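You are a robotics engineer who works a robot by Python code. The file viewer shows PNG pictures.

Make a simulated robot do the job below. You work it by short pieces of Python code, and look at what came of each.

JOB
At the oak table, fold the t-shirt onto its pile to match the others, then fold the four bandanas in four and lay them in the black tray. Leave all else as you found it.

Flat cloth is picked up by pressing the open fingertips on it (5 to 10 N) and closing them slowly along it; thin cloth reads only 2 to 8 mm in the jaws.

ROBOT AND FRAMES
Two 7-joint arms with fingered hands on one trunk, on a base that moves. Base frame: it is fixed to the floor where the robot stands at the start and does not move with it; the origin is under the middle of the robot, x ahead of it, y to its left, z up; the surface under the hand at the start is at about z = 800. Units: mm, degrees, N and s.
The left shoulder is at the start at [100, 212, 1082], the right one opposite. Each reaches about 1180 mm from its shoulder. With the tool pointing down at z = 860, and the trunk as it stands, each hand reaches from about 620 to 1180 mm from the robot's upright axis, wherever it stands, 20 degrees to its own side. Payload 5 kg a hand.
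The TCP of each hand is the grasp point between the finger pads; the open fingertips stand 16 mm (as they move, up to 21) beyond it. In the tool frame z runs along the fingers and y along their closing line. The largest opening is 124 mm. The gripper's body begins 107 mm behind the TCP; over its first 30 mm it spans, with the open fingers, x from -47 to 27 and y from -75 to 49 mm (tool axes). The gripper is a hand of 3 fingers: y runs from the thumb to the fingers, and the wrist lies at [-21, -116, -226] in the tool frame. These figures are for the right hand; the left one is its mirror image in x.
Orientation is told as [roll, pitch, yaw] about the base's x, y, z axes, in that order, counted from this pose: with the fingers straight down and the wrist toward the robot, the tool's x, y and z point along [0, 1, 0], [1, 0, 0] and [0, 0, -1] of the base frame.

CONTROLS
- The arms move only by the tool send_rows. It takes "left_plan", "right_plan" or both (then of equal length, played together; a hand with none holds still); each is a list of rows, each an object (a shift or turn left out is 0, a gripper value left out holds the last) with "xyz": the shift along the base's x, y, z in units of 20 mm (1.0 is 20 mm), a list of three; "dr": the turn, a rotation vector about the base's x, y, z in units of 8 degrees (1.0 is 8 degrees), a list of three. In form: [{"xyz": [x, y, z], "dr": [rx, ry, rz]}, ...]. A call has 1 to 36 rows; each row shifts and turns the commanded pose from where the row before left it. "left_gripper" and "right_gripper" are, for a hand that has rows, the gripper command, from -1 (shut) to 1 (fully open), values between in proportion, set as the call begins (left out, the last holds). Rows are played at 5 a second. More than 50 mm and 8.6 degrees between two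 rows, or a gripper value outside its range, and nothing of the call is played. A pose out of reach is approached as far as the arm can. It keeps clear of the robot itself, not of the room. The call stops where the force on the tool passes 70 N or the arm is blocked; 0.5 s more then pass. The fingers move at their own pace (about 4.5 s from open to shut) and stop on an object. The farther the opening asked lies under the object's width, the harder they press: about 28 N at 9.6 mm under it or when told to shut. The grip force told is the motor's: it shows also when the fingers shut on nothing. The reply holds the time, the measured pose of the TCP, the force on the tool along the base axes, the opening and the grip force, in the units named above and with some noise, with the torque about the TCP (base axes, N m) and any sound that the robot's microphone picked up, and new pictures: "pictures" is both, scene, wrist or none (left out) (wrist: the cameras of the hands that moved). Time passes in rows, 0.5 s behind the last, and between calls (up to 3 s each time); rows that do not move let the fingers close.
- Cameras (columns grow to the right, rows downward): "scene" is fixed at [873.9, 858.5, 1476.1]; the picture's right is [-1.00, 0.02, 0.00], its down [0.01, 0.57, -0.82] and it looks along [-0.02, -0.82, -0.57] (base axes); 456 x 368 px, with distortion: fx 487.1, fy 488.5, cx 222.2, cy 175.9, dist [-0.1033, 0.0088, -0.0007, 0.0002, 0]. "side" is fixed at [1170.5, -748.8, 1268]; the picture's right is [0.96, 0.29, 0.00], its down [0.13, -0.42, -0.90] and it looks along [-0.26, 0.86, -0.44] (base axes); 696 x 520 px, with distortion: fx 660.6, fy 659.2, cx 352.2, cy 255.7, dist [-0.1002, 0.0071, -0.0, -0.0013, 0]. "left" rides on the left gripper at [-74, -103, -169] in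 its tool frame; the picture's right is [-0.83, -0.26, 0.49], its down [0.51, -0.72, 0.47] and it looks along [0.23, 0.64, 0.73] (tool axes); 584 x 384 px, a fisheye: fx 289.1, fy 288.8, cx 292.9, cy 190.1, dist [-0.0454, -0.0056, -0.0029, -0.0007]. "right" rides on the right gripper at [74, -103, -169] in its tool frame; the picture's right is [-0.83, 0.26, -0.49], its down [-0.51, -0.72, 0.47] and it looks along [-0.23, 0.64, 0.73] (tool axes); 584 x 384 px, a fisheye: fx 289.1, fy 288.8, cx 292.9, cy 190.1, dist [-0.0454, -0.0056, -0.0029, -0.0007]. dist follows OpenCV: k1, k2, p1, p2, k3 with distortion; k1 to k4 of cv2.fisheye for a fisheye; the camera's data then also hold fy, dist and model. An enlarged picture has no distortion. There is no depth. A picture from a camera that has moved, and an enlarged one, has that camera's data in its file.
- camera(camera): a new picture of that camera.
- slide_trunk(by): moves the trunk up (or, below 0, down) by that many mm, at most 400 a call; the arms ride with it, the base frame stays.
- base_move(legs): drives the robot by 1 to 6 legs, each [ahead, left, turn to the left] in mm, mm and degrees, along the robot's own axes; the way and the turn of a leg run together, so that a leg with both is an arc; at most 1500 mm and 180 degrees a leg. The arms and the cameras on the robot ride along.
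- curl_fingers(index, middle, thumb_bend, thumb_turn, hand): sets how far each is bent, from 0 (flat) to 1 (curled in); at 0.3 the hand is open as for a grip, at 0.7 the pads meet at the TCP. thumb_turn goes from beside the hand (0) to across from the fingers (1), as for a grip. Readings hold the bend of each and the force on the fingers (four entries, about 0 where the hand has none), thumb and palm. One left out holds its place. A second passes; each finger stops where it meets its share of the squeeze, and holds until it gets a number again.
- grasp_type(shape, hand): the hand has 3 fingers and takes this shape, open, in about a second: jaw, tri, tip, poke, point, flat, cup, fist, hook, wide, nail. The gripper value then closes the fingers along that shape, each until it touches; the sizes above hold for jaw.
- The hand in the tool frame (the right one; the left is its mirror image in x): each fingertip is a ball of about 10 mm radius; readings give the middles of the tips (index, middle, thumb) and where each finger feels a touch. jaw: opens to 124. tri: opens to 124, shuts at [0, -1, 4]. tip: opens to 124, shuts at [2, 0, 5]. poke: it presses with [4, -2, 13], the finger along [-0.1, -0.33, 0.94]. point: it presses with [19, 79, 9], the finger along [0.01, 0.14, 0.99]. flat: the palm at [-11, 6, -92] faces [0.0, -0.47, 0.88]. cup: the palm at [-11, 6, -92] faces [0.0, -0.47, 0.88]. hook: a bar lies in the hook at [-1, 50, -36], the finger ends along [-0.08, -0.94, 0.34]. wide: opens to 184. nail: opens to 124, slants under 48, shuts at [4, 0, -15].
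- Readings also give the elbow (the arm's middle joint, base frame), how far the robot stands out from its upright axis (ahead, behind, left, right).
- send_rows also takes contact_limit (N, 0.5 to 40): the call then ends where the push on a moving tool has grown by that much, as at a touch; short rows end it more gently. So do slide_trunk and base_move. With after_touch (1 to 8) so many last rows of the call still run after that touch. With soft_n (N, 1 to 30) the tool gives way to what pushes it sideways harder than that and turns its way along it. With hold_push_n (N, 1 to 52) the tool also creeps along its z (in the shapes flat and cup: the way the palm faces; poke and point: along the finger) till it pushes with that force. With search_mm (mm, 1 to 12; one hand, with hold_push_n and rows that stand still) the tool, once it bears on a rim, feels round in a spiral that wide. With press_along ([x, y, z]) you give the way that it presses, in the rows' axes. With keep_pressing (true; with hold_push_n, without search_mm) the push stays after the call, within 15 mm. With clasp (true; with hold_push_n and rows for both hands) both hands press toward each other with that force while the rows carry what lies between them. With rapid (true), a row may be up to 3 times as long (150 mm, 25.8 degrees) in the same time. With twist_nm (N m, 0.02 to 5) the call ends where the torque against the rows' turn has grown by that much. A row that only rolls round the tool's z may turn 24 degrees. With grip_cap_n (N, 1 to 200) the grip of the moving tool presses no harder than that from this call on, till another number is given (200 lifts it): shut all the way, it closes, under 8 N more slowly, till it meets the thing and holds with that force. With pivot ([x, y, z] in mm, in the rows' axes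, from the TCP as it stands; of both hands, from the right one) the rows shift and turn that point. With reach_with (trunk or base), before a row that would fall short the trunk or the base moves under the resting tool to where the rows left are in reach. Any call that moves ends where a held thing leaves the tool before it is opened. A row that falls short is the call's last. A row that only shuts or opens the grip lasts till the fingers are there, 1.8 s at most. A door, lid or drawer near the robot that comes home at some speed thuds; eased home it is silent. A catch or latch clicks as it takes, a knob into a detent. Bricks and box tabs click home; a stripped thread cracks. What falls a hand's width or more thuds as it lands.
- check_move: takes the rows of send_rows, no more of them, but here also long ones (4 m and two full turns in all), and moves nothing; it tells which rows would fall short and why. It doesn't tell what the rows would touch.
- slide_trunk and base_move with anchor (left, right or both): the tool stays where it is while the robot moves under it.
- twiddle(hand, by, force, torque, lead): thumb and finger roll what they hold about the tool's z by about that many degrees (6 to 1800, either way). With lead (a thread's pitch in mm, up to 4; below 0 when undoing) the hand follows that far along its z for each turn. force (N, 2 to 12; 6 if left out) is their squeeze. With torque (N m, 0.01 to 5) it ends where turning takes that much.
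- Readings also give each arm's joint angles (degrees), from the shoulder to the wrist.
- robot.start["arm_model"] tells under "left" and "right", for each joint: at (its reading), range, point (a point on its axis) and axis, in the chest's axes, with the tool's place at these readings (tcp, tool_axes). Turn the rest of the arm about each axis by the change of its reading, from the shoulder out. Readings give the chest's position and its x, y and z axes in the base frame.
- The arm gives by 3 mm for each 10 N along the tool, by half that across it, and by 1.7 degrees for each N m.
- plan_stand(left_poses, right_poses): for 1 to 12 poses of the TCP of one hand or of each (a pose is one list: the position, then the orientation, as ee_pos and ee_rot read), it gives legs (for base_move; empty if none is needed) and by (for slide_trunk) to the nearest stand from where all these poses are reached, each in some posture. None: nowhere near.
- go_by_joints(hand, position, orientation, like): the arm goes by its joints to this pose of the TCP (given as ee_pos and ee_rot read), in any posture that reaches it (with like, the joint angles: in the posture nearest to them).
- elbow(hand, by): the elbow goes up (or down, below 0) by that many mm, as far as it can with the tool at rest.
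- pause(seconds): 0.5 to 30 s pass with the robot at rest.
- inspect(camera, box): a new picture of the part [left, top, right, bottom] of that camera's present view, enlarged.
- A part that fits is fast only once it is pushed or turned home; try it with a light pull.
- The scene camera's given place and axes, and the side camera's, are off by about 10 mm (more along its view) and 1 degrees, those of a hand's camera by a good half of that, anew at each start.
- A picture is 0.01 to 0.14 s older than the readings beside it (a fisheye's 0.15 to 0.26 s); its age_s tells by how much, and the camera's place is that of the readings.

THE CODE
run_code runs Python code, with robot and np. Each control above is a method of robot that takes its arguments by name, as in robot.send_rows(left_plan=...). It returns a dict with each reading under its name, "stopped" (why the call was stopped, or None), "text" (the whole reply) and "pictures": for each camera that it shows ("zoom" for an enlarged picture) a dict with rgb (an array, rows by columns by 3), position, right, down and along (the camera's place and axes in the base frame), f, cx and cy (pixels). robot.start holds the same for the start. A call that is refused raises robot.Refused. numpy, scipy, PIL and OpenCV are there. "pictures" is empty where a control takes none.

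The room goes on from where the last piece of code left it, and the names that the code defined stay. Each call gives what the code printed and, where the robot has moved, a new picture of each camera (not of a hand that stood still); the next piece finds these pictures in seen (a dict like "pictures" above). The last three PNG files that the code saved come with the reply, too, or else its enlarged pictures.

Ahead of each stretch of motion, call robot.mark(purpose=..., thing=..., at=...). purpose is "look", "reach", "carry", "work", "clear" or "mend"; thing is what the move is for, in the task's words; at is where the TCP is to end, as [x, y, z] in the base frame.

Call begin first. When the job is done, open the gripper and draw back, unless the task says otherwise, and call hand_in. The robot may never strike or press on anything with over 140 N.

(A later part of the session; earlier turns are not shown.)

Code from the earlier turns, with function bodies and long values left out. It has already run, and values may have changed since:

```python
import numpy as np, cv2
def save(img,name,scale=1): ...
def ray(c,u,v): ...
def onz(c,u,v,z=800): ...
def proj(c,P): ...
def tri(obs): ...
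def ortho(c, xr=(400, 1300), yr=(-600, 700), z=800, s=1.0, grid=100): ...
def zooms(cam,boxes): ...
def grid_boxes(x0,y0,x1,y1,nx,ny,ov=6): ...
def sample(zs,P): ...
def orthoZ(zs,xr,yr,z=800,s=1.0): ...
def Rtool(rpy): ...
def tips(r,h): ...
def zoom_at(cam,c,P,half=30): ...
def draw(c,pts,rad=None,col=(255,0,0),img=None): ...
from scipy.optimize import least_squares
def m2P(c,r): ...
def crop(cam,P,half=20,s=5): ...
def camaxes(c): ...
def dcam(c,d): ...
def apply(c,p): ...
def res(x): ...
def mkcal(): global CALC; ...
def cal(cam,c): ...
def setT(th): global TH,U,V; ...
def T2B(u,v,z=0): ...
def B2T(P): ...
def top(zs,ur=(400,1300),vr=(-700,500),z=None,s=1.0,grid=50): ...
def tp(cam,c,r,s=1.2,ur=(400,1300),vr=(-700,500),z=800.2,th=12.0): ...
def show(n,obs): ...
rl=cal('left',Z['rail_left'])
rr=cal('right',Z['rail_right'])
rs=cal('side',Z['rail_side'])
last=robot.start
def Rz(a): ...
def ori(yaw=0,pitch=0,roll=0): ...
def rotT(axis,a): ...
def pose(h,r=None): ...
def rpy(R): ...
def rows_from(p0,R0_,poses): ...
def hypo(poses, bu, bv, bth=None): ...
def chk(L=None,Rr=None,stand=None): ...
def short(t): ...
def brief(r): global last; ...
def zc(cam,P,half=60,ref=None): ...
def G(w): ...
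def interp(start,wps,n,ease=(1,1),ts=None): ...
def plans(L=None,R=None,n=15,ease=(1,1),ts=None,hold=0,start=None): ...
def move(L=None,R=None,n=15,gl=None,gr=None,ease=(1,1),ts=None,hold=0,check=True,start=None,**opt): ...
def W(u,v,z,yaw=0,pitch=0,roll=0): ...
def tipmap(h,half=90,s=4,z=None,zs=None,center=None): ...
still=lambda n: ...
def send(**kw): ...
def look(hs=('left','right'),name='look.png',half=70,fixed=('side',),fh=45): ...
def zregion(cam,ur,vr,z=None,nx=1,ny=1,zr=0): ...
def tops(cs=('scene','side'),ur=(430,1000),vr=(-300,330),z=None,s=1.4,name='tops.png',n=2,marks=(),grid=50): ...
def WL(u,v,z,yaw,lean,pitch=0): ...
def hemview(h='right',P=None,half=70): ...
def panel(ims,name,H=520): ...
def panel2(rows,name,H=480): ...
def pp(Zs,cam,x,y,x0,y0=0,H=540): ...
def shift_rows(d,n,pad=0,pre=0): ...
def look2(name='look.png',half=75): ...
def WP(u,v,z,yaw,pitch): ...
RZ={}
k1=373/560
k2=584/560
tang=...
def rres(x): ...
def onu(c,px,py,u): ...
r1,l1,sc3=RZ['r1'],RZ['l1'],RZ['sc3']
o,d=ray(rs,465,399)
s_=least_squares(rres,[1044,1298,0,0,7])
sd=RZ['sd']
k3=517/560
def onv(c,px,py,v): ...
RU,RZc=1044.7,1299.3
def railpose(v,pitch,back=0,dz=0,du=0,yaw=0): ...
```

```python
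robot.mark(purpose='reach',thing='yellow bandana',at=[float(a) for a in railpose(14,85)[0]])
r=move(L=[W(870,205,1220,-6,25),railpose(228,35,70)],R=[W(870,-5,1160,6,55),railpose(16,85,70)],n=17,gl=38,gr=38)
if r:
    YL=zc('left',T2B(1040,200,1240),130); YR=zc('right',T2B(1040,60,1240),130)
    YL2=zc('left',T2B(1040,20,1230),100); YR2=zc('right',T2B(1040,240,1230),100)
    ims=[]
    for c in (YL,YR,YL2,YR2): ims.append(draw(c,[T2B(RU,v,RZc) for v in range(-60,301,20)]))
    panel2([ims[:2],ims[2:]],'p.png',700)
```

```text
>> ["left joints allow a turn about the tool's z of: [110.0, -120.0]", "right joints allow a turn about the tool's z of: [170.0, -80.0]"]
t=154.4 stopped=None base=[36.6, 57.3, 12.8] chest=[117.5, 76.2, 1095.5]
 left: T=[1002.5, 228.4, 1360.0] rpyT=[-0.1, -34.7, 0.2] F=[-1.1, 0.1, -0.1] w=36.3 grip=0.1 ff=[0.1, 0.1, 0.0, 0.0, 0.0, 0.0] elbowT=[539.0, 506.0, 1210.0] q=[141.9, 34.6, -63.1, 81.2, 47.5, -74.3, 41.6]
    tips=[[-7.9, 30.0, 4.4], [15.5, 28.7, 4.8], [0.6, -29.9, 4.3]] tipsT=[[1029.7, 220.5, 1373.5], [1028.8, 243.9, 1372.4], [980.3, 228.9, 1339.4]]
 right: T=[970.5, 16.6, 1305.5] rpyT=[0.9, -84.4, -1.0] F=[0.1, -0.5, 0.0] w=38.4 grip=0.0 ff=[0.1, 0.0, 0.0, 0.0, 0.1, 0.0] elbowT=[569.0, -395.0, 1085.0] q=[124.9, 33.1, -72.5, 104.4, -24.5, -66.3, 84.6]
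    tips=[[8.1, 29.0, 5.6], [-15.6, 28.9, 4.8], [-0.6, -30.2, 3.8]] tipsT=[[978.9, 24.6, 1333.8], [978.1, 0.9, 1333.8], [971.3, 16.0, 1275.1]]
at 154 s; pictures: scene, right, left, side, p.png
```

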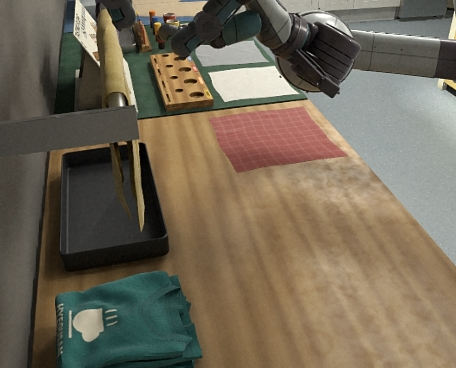

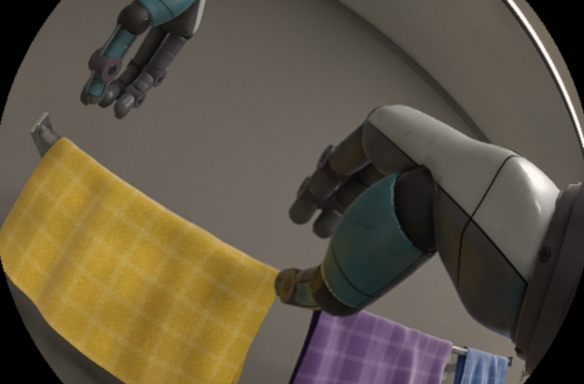

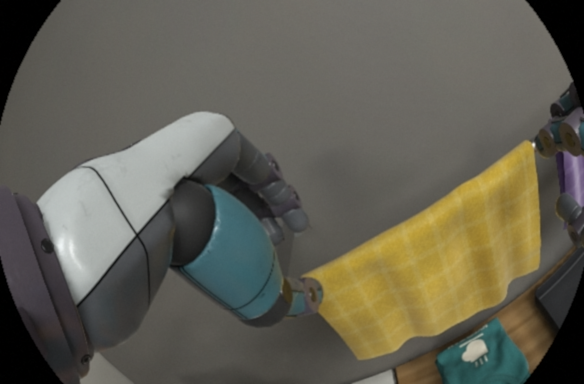

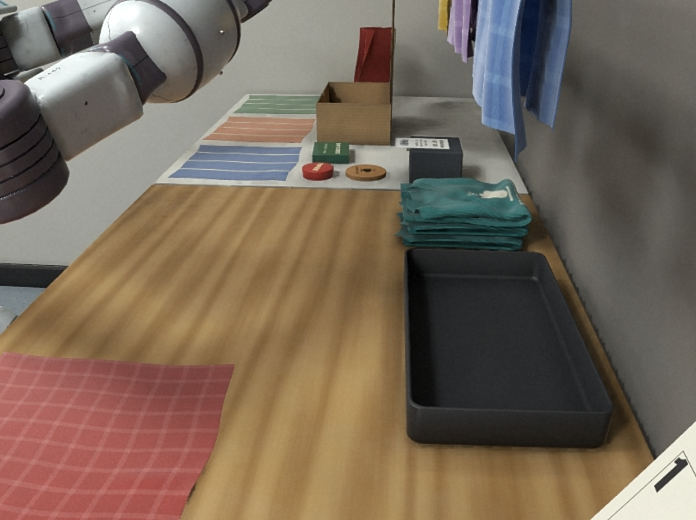

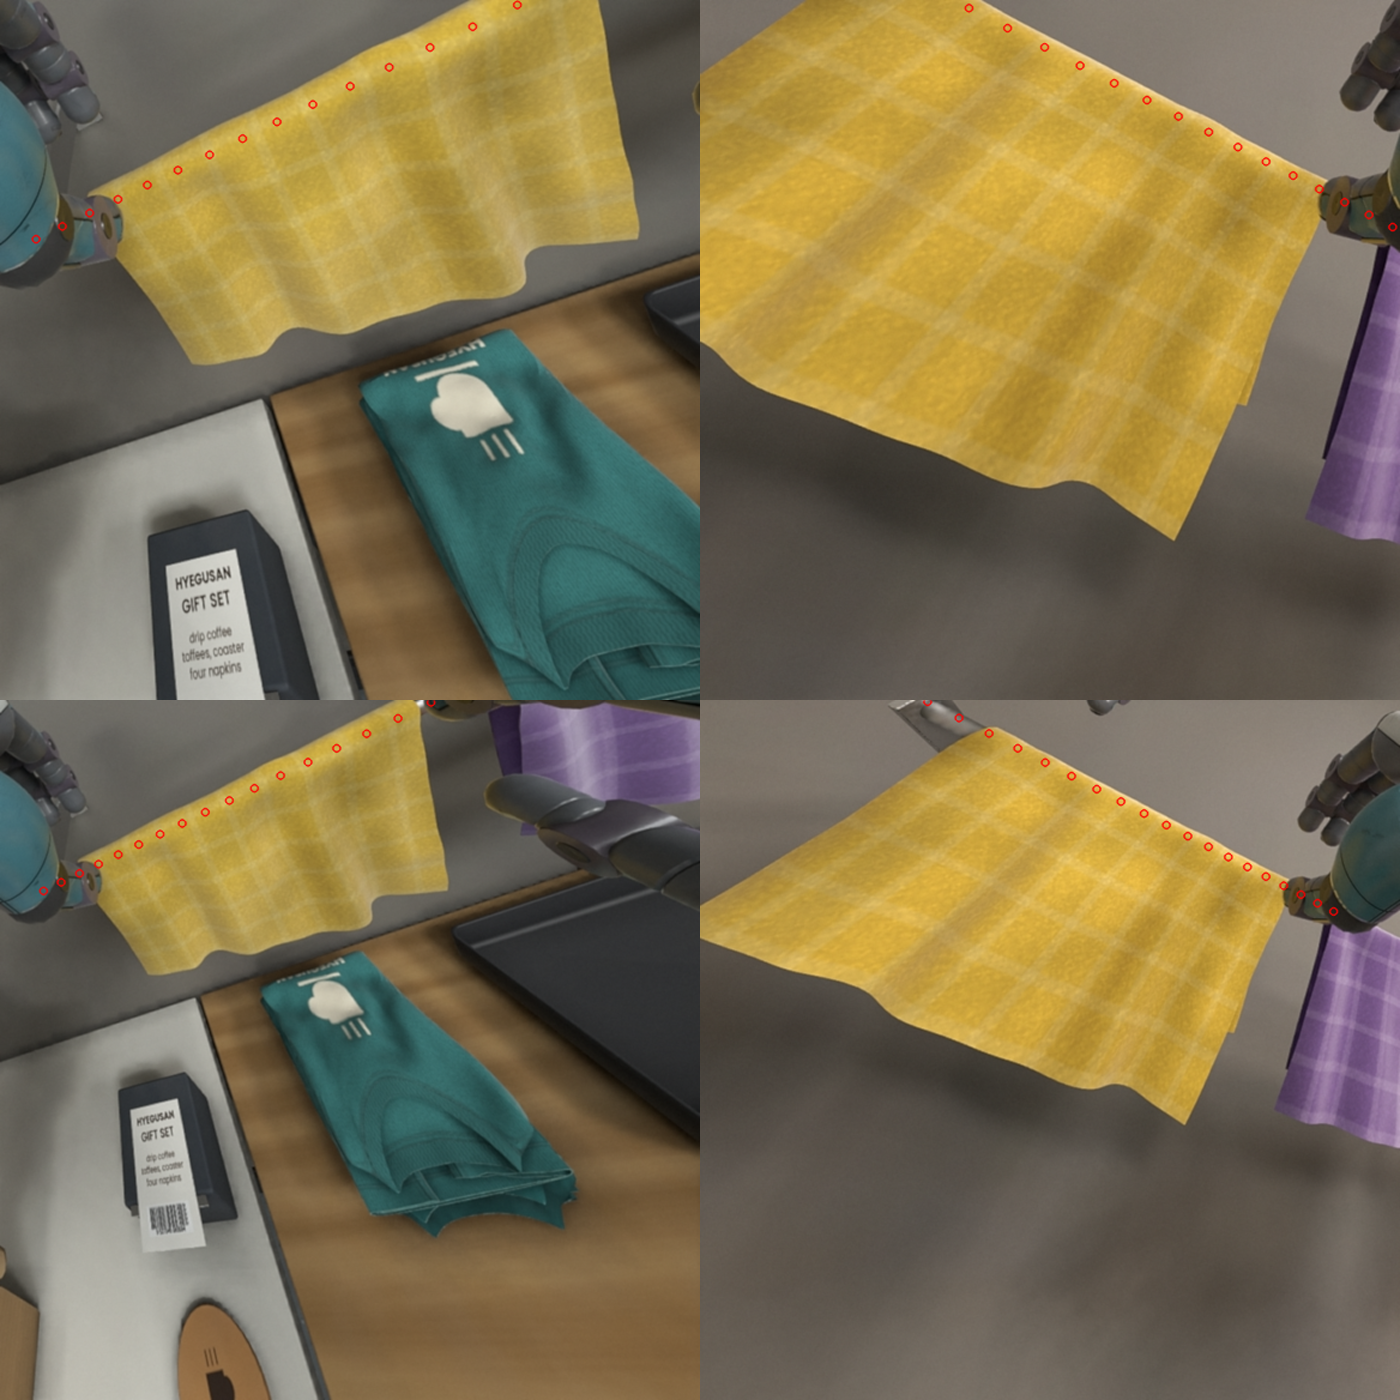

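```python
def front(zs,vr,zr,u=None,s=2.0,grid=20,marks=()):
    u=u or RU
    zz=zr[1]-np.arange(int((zr[1]-zr[0])*s))/s; vs=vr[1]-np.arange(int((vr[1]-vr[0])*s))/s
    A,B=np.meshgrid(zz,vs,indexing='ij')
    P=u*U+B[...,None]*V+A[...,None]*np.array([0,0,1.])
    im=np.ascontiguousarray(sample(zs,P)); ov=im.copy()
    for a in range(int(np.ceil(zr[0]/grid))*grid,int(zr[1])+1,grid):
        r_=int(round((zr[1]-a)*s)); cv2.line(ov,(0,r_),(im.shape[1],r_),(255,255,255),1)
    for b in range(int(np.ceil(vr[0]/grid))*grid,int(vr[1])+1,grid):
        q=int(round((vr[1]-b)*s)); cv2.line(ov,(q,0),(q,im.shape[0]),(255,255,255),1)
    im=cv2.addWeighted(im,0.78,ov,0.22,0)
    for a in range(int(np.ceil(zr[0]/grid))*grid,int(zr[1])+1,grid): cv2.putText(im,str(a),(2,int(round((zr[1]-a)*s))-2),0,0.4,(0,255,255),1,cv2.LINE_AA)
    for b in range(int(np.ceil(vr[0]/grid))*grid,int(vr[1])+1,2*grid): cv2.putText(im,str(b),(int(round((vr[1]-b)*s))+2,12),0,0.4,(0,255,255),1,cv2.LINE_AA)
    for m in marks: cv2.circle(im,(int((vr[1]-m[0])*s),int((zr[1]-m[1])*s)),3,(255,0,0),1,cv2.LINE_AA)
    return im
def handviews(h,Ps,half=90):
    c=robot.camera(camera=h)['pictures'][h]
    return [cal(h,c)]+[zc(h,P,half,ref=c) for P in Ps]
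def fronts(vr,name='f.png',s=2.2):
    o=[]
    for h in ('left','right'):
        zs=handviews(h,[T2B(RU,v,z) for v in np.linspace(vr[0]+60,vr[1]-60,3) for z in (1290,1180)],75)
        o.append(front(zs,vr,(1120,1350),s=s,marks=[(v,RZc) for v in range(vr[0],vr[1],20)]))
    save(np.hstack(o),name)
fronts((-100,320))
ims=[]
for h in ('left','right'):
    T=tips(last,h); ims.append(draw(zc(h,T.mean(0),85),T,10))
T=tips(last,'right'); ims.append(draw(zc('scene',T2B(1010,16,1300),70),list(T)+list(tips(last,'left')),10))
panel(ims,'p.png',600)
```

```text
at 154 s; pictures: f.png, p.png
```

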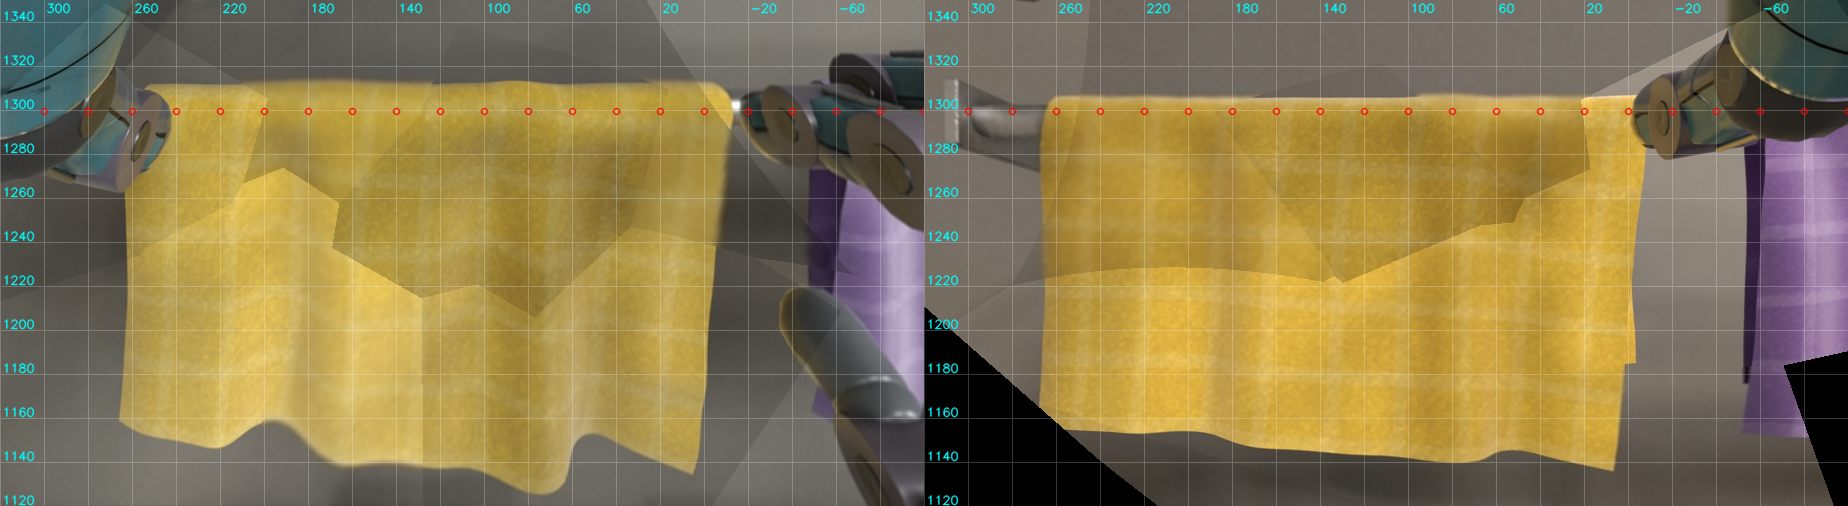

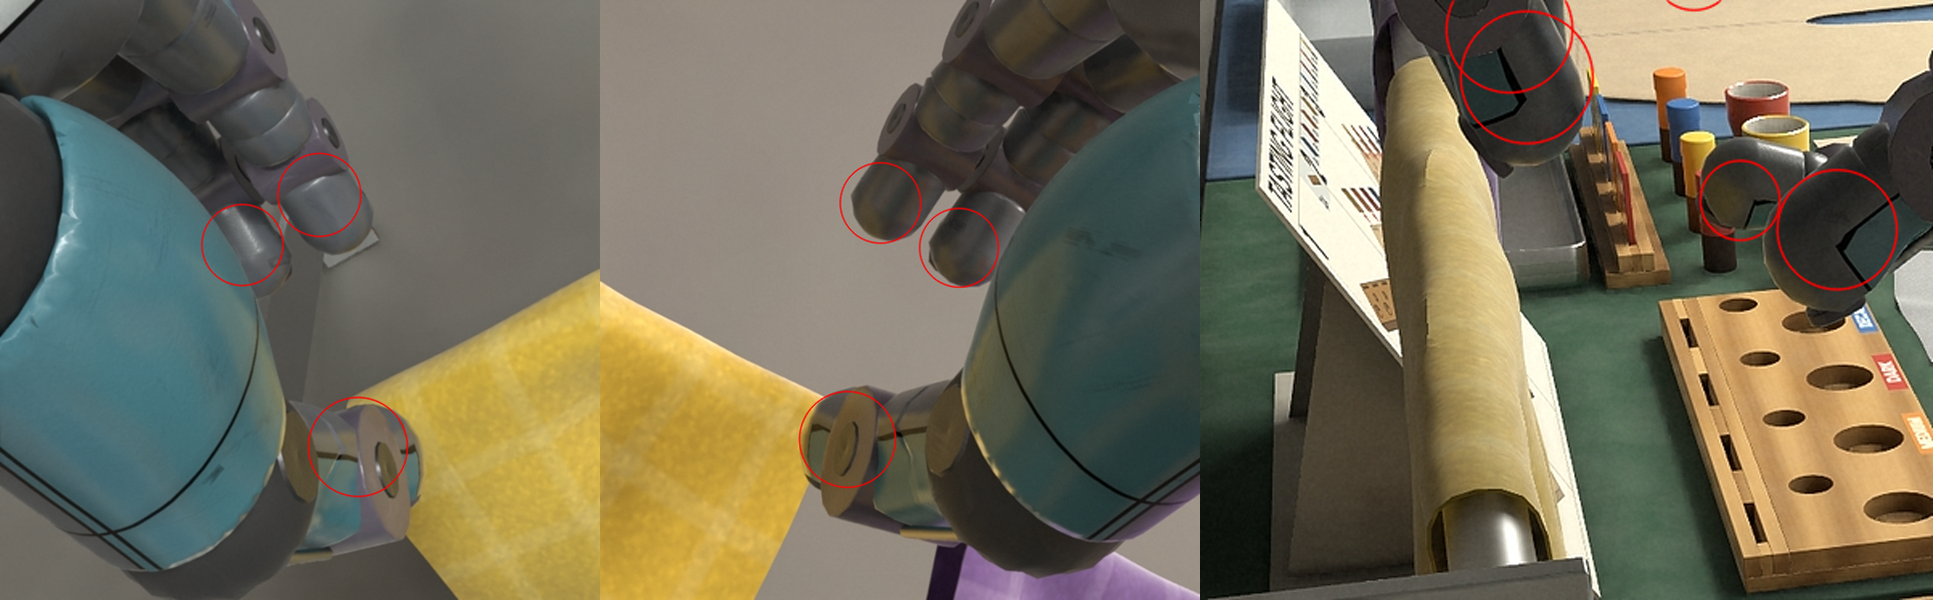

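```python
brief(last)
print(last['text'][:3000])
```

```text
t=154.4 stopped=None base=[36.6, 57.3, 12.8] chest=[117.5, 76.2, 1095.5]
 left: T=[1002.5, 228.4, 1360.0] rpyT=[-0.1, -34.7, 0.2] F=[-1.1, 0.1, -0.1] w=36.3 grip=0.1 ff=[0.1, 0.1, 0.0, 0.0, 0.0, 0.0] elbowT=[539.0, 506.0, 1210.0] q=[141.9, 34.6, -63.1, 81.2, 47.5, -74.3, 41.6]
    tips=[[-7.9, 30.0, 4.4], [15.5, 28.7, 4.8], [0.6, -29.9, 4.3]] tipsT=[[1029.7, 220.5, 1373.5], [1028.8, 243.9, 1372.4], [980.3, 228.9, 1339.4]]
 right: T=[970.5, 16.6, 1305.5] rpyT=[0.9, -84.4, -1.0] F=[0.1, -0.5, 0.0] w=38.4 grip=0.0 ff=[0.1, 0.0, 0.0, 0.0, 0.1, 0.0] elbowT=[569.0, -395.0, 1085.0] q=[124.9, 33.1, -72.5, 104.4, -24.5, -66.3, 84.6]
    tips=[[8.1, 29.0, 5.6], [-15.6, 28.9, 4.8], [-0.6, -30.2, 3.8]] tipsT=[[978.9, 24.6, 1333.8], [978.1, 0.9, 1333.8], [971.3, 16.0, 1275.1]]
time_s: 154.4
left_ee_pos: [926.2, 446.4, 1360.0]
left_ee_rot: [-0.1, -34.7, 13.1]
left_wrist_force: [-1.1, 0.1, -0.1]
left_torque: [-0.04, -0.1, -0.06]
left_gripper_width: 36.3
left_finger_force: 0.1
left_shape: jaw
left_bend: [0.58, 0.58, 0.59, 1.0]
left_finger forces: [0.1, 0.1, 0.0, 0.0, 0.0, 0.0]
left_fingertips: [[-7.9, 30.0, 4.4], [15.5, 28.7, 4.8], [0.6, -29.9, 4.3]]
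left_joint angles: [141.9, 34.6, -63.1, 81.2, 47.5, -74.3, 41.6]
left_elbow: [411.9, 613.9, 1209.9]
right_ee_pos: [942.3, 232.8, 1305.5]
right_ee_rot: [0.9, -84.4, 11.9]
right_wrist_force: [0.1, -0.5, 0.0]
right_torque: [-0.04, -0.01, 0.08]
right_gripper_width: 38.4
right_finger_force: 0.0
right_shape: jaw
right_bend: [0.58, 0.58, 0.58, 1.0]
right_finger forces: [0.1, 0.0, 0.0, 0.0, 0.1, 0.0]
right_fingertips: [[8.1, 29.0, 5.6], [-15.6, 28.9, 4.8], [-0.6, -30.2, 3.8]]
right_joint angles: [124.9, 33.1, -72.5, 104.4, -24.5, -66.3, 84.6]
right_elbow: [642.8, -258.0, 1085.2]
left joints allow a turn about the tool's z of: [110.0, -120.0]
right joints allow a turn about the tool's z of: [170.0, -80.0]
trunk travel left (down, up): [-272.0, 292.0]
robot x, y, heading: [36.6, 57.3, 12.8]
stands out: [1000.0, 300.0, 550.0, 530.0]
chest position: [117.5, 76.2, 1095.5]
chest axes: [[0.7852, 0.1825, -0.5918], [-0.2264, 0.974, -0.0001], [0.5764, 0.1341, 0.8061]]
at 154 s; pictures: none, as the robot has not moved
```

```python
ims=[robot.camera(camera=c)['pictures'][c]['rgb'] for c in ['scene','side','left','right']]
panel2([ims[:2],ims[2:]],'all.png',H=480)
```

```text
at 154 s; pictures: all.png
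```

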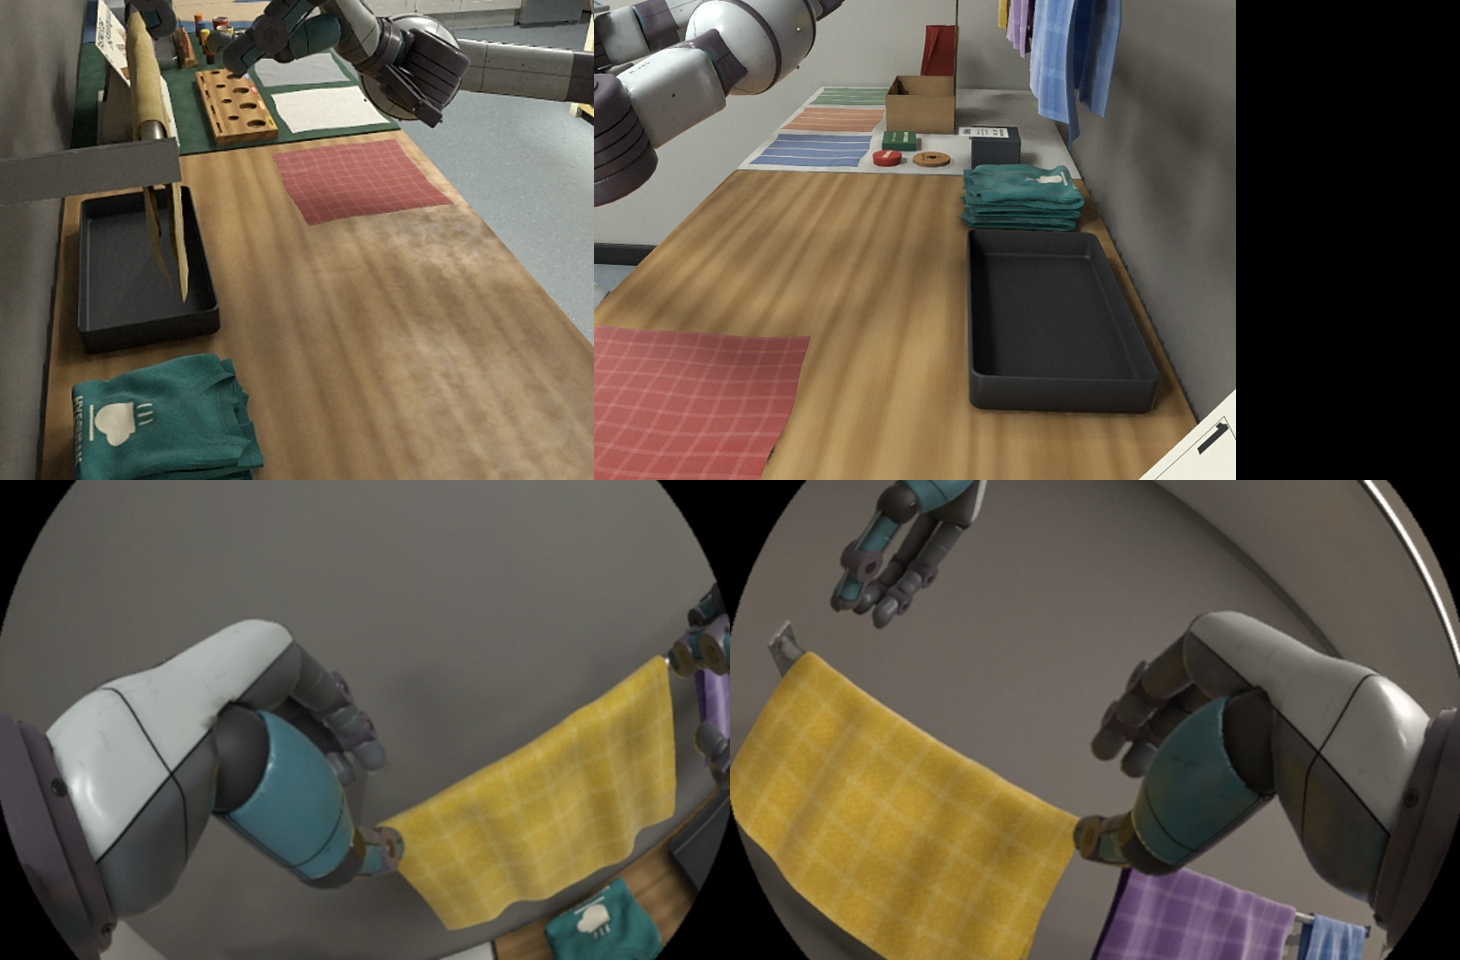

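```python
tL=railpose(231,35,2,dz=4); tR=railpose(18,85,2,dz=-2)
robot.mark(purpose='reach',thing='yellow bandana',at=[float(a) for a in tL[0]])
r=move(L=[tL],R=[tR],n=13,contact_limit=7)
ims=[]
for h,v in (('left',231),('right',18)):
    P=T2B(RU,v,RZc)
    ims.append(zc(h,P,70)['rgb'])
ims.append(zc('right',T2B(RU,231,RZc),45)['rgb']); ims.append(zc('left',T2B(RU,18,RZc),45)['rgb']); ims.append(zc('scene',T2B(RU,231,RZc),40)['rgb'])
panel2([ims[:2],ims[2:]],'look.png',H=480)
```

```text
>> ["left joints allow a turn about the tool's z of: [100.0, -120.0]", "right joints allow a turn about the tool's z of: [110.0, -90.0]"]
t=157.9 stopped=None base=[36.6, 57.3, 12.8] chest=[117.9, 76.3, 1093.8]
 left: T=[1040.9, 230.5, 1309.3] rpyT=[-0.2, -35.3, 0.3] F=[-0.6, 0.2, 0.1] w=36.3 grip=0.1 ff=[0.0, 0.0, 0.0, 0.1, 0.0, 0.1] elbowT=[547.0, 505.0, 1182.0] q=[138.2, 34.4, -64.4, 79.8, 44.7, -69.2, 42.7]
    tips=[[-7.9, 30.0, 4.4], [15.5, 28.7, 4.8], [0.6, -29.9, 4.3]] tipsT=[[1068.0, 222.8, 1323.1], [1067.1, 246.1, 1321.9], [1019.0, 231.0, 1288.5]]
 right: T=[1037.8, 17.6, 1298.8] rpyT=[-0.6, -84.9, 0.5] F=[0.2, -0.4, 0.1] w=38.4 grip=0.0 ff=[0.1, 0.1, 0.0, 0.0, 0.0, 0.0] elbowT=[583.0, -367.0, 1081.0] q=[124.8, 29.5, -73.1, 93.3, -28.4, -59.5, 89.2]
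    tips=[[8.1, 29.0, 5.6], [-15.6, 28.9, 4.8], [-0.6, -30.2, 3.8]] tipsT=[[1046.0, 25.8, 1327.2], [1045.2, 2.1, 1327.2], [1038.9, 17.0, 1268.4]]
at 159 s; pictures: scene, right, left, side, look.png
```

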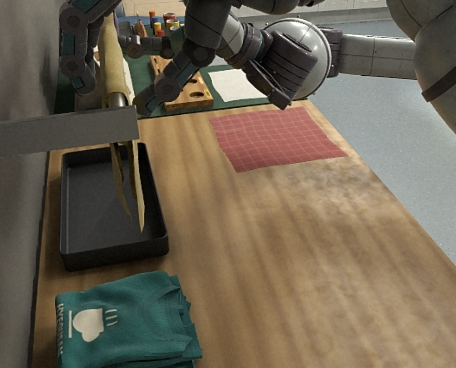

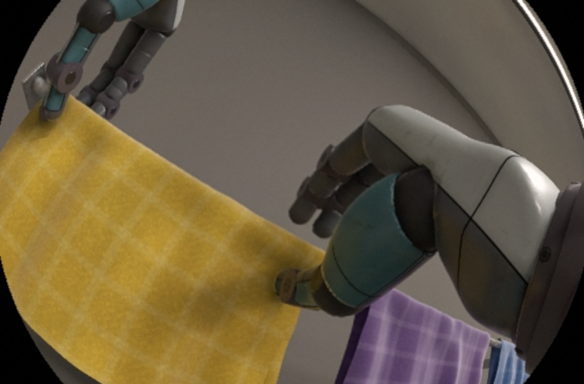

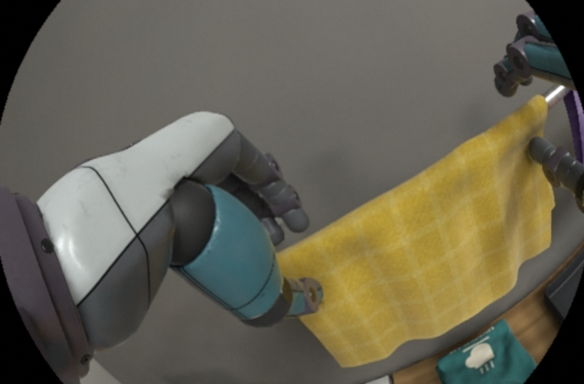

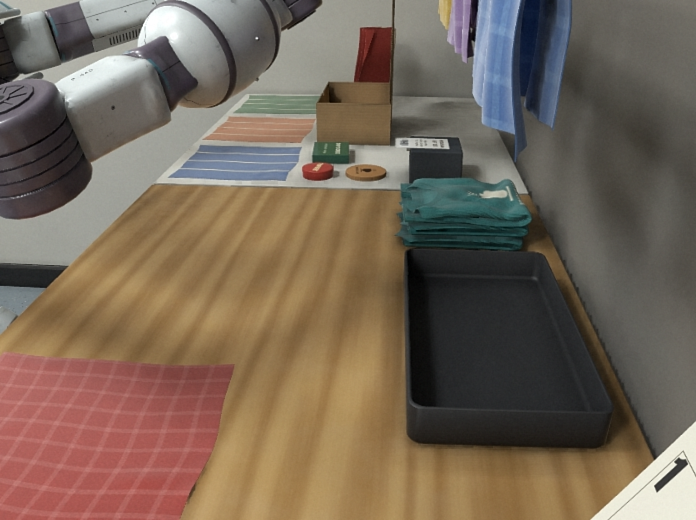

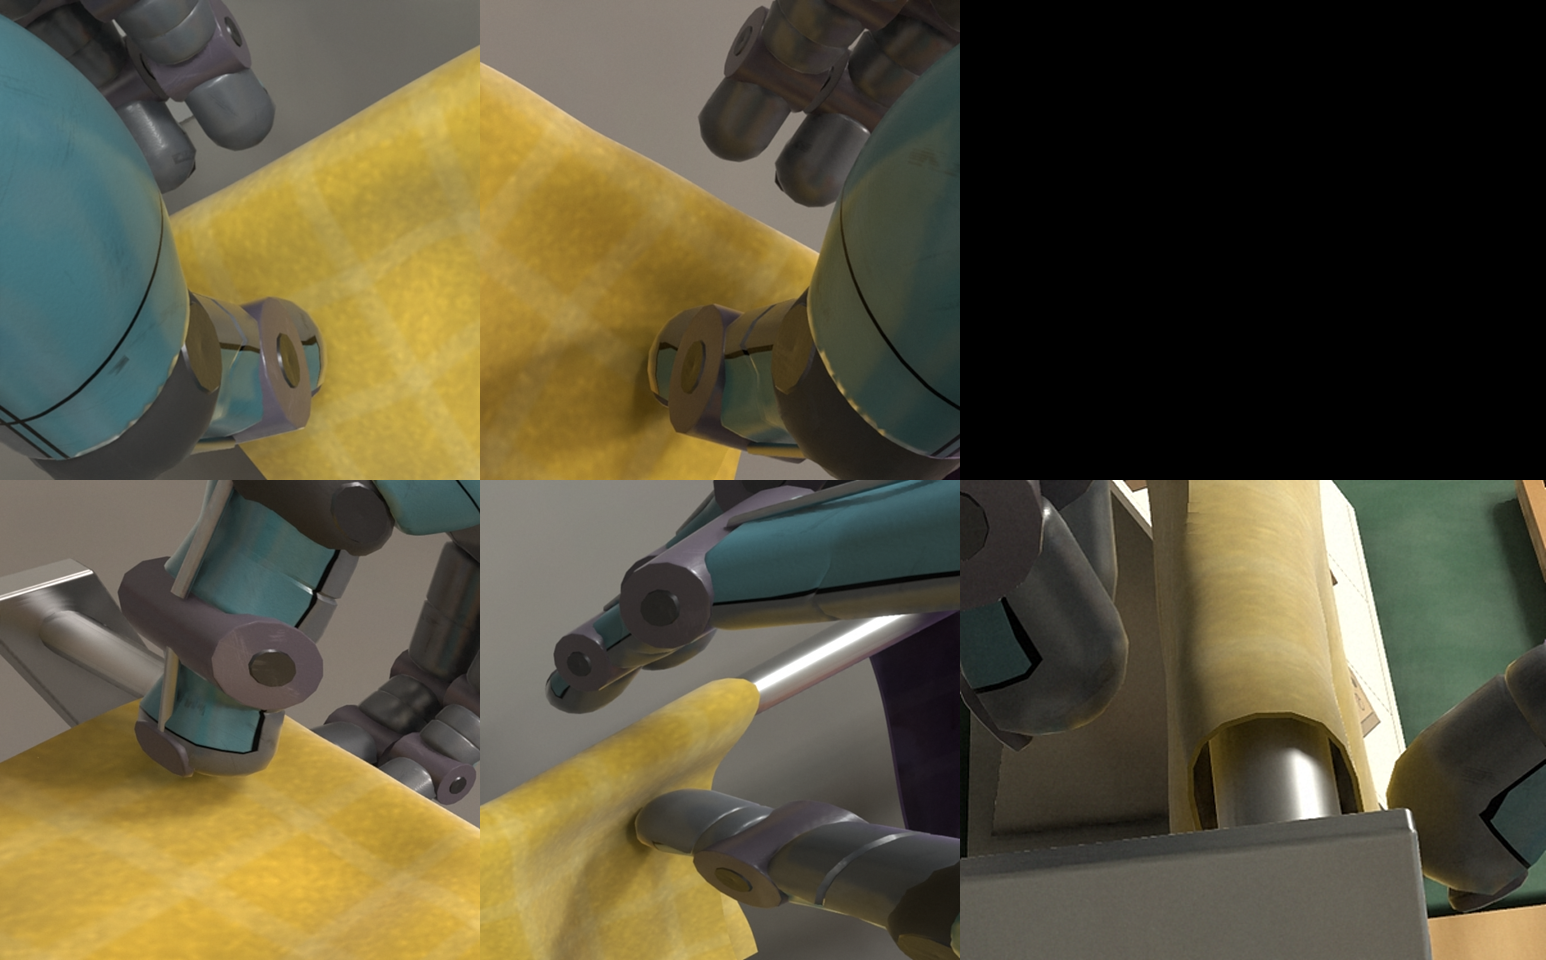

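```python
r=robot.send_rows(left_plan=still(6),right_plan=still(6),left_gripper=-1,right_gripper=-1,grip_cap_n=8)
brief(r); print([l for l in r['text'].split('\n') if not l.startswith(('left_','right_'))])
def raillook(vL,vR,name='look.png'):
    ims=[]
    for h,v in (('left',vL),('right',vR)):
        ims.append(zc(h,pose(h)[0],70)['rgb'])
    ims2=[zc('right',pose('left')[0],45)['rgb'],zc('left',pose('right')[0],45)['rgb']]
    try: ims2.append(zc('scene',pose('left')[0],40)['rgb'])
    except Exception as e: pass
    panel2([ims,ims2],name,H=480)
raillook(231,18)
```

```text
t=161.7 stopped=None base=[36.6, 57.3, 12.8] chest=[117.4, 76.1, 1093.9]
 left: T=[1040.7, 230.3, 1311.2] rpyT=[-0.3, -35.5, 0.3] F=[2.2, 0.2, 3.5] w=6.5 grip=8.4 ff=[0.7, 0.5, 0.1, 0.0, 0.1, 0.0] elbowT=[547.0, 505.0, 1182.0] q=[138.2, 34.4, -64.4, 79.7, 44.6, -69.1, 42.7]
    tips=[[-9.1, 13.7, 7.7], [16.2, 13.4, 6.3], [0.0, -19.1, 4.6]] tipsT=[[1056.3, 221.2, 1312.9], [1055.2, 246.5, 1313.8], [1027.8, 230.2, 1296.4]]
 right: T=[1036.5, 17.2, 1299.7] rpyT=[-0.7, -85.0, 0.6] F=[-3.1, -0.9, 2.3] w=6.2 grip=8.5 ff=[0.3, 0.3, 0.1, 0.1, 0.3, 0.0] elbowT=[583.0, -368.0, 1081.0] q=[124.8, 29.6, -73.1, 93.4, -28.4, -59.5, 89.2]
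    tips=[[8.8, 11.8, 6.0], [-15.7, 11.8, 5.7], [0.4, -20.2, 3.6]] tipsT=[[1043.5, 26.0, 1310.9], [1043.2, 1.5, 1311.0], [1038.3, 17.6, 1279.3]]
['time_s: 161.7', "left joints allow a turn about the tool's z of: [100.0, -120.0]", "right joints allow a turn about the tool's z of: [110.0, -90.0]", 'trunk travel left (down, up): [-272.0, 292.0]', 'robot x, y, heading: [36.6, 57.3, 12.8]', 'stands out: [1030.0, 300.0, 550.0, 510.0]', 'chest position: [117.4, 76.1, 1093.9]', 'chest axes: [[0.7847, 0.1824, -0.5925], [-0.2264, 0.974, 0.0001], [0.5771, 0.1341, 0.8056]]']
at 163 s; pictures: scene, right, left, side, look.png
```

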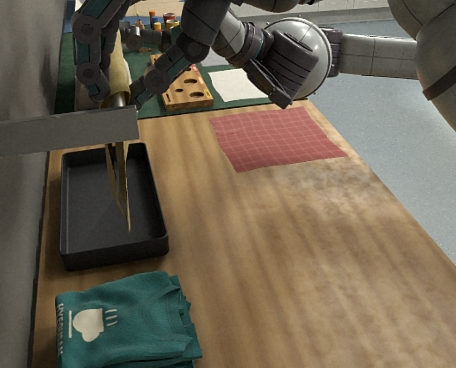

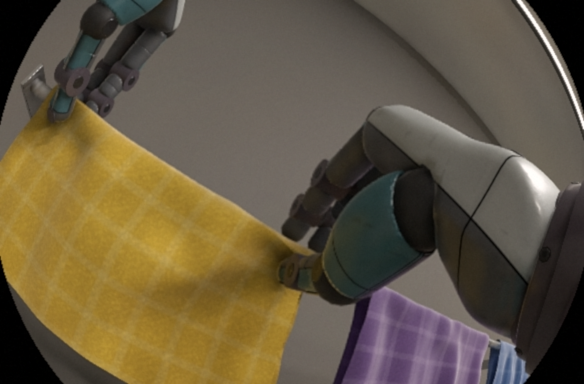

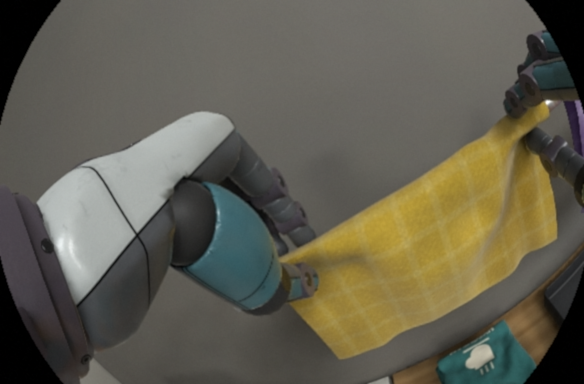

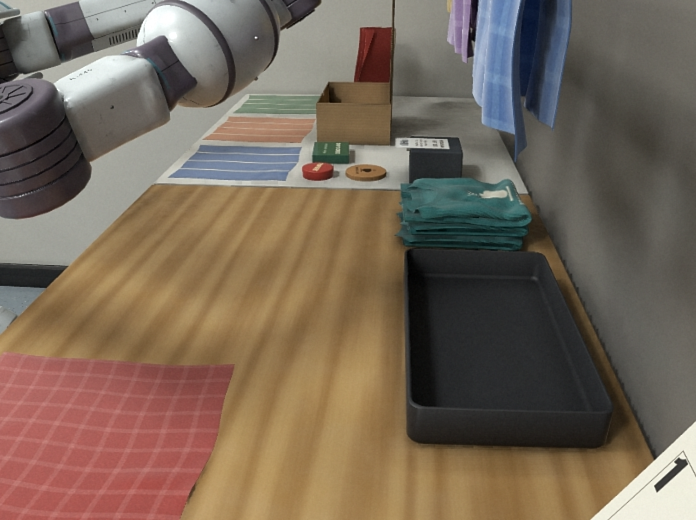

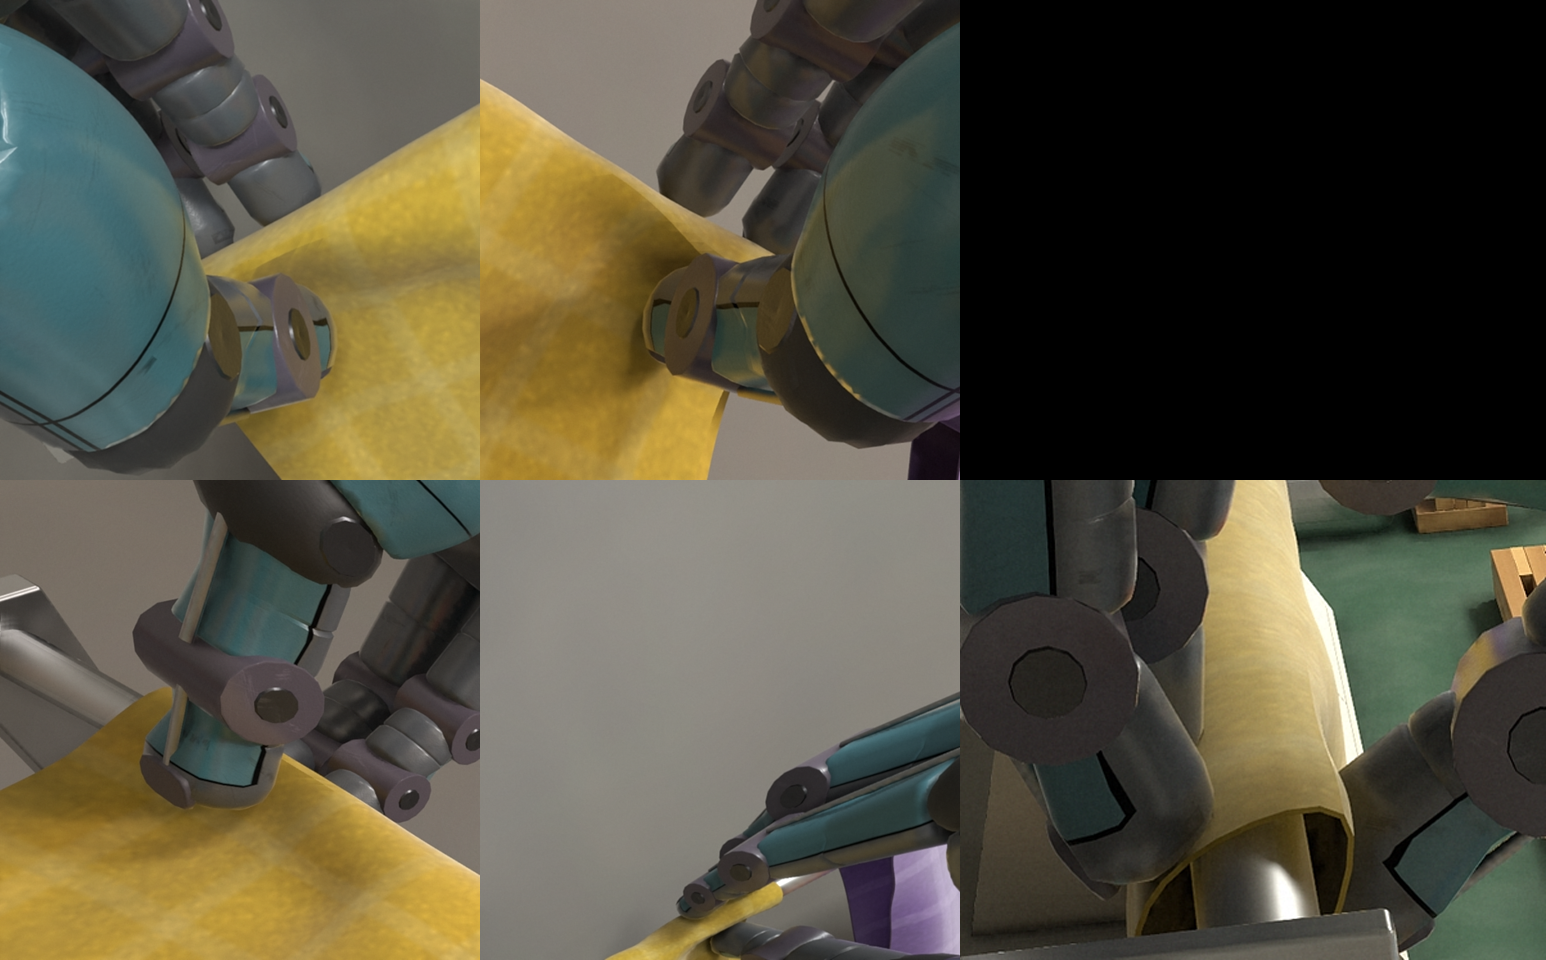

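```python
tL=railpose(231,35,26,dz=4); tR=railpose(18,85,26,dz=-2)
robot.mark(purpose='work',thing='yellow bandana',at=[float(a) for a in tL[0]])
r=move(L=[tL],R=[tR],n=12,ease=(0,0),gl=0,gr=0,grip_cap_n=14)
raillook(231,18)
```

```text
>> ["left joints allow a turn about the tool's z of: [100.0, -120.0]", "right joints allow a turn about the tool's z of: [170.0, -80.0]"]
t=165.6 stopped=None base=[36.6, 57.3, 12.8] chest=[117.8, 76.4, 1095.2]
 left: T=[1028.3, 231.3, 1325.3] rpyT=[-0.1, -34.8, -0.2] F=[-1.0, -0.3, -0.1] w=0.0 grip=14.5 ff=[0.0, 0.1, 0.0, 0.1, 0.0, 0.0] elbowT=[545.0, 506.0, 1190.0] q=[139.0, 34.6, -63.5, 80.3, 46.1, -70.8, 41.5]
    tips=[[-7.5, 7.2, 6.0], [15.2, 6.6, 3.1], [0.6, -12.3, 3.0]] tipsT=[[1037.6, 223.7, 1324.5], [1035.5, 246.4, 1326.5], [1019.9, 231.9, 1315.8]]
 right: T=[1016.5, 17.8, 1297.6] rpyT=[-0.3, -85.0, 0.4] F=[0.2, -0.4, -0.1] w=0.9 grip=13.8 ff=[0.0, 0.1, 0.0, 0.0, 0.0, 0.0] elbowT=[578.0, -378.0, 1079.0] q=[124.3, 30.8, -73.0, 97.1, -27.8, -61.6, 88.0]
    tips=[[7.9, 6.2, 4.3], [-14.7, 7.0, 4.7], [0.3, -13.3, 3.4]] tipsT=[[1021.3, 25.7, 1303.4], [1021.8, 3.1, 1304.2], [1018.8, 18.1, 1284.1]]
at 166 s; pictures: scene, right, left, side, look.png
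```

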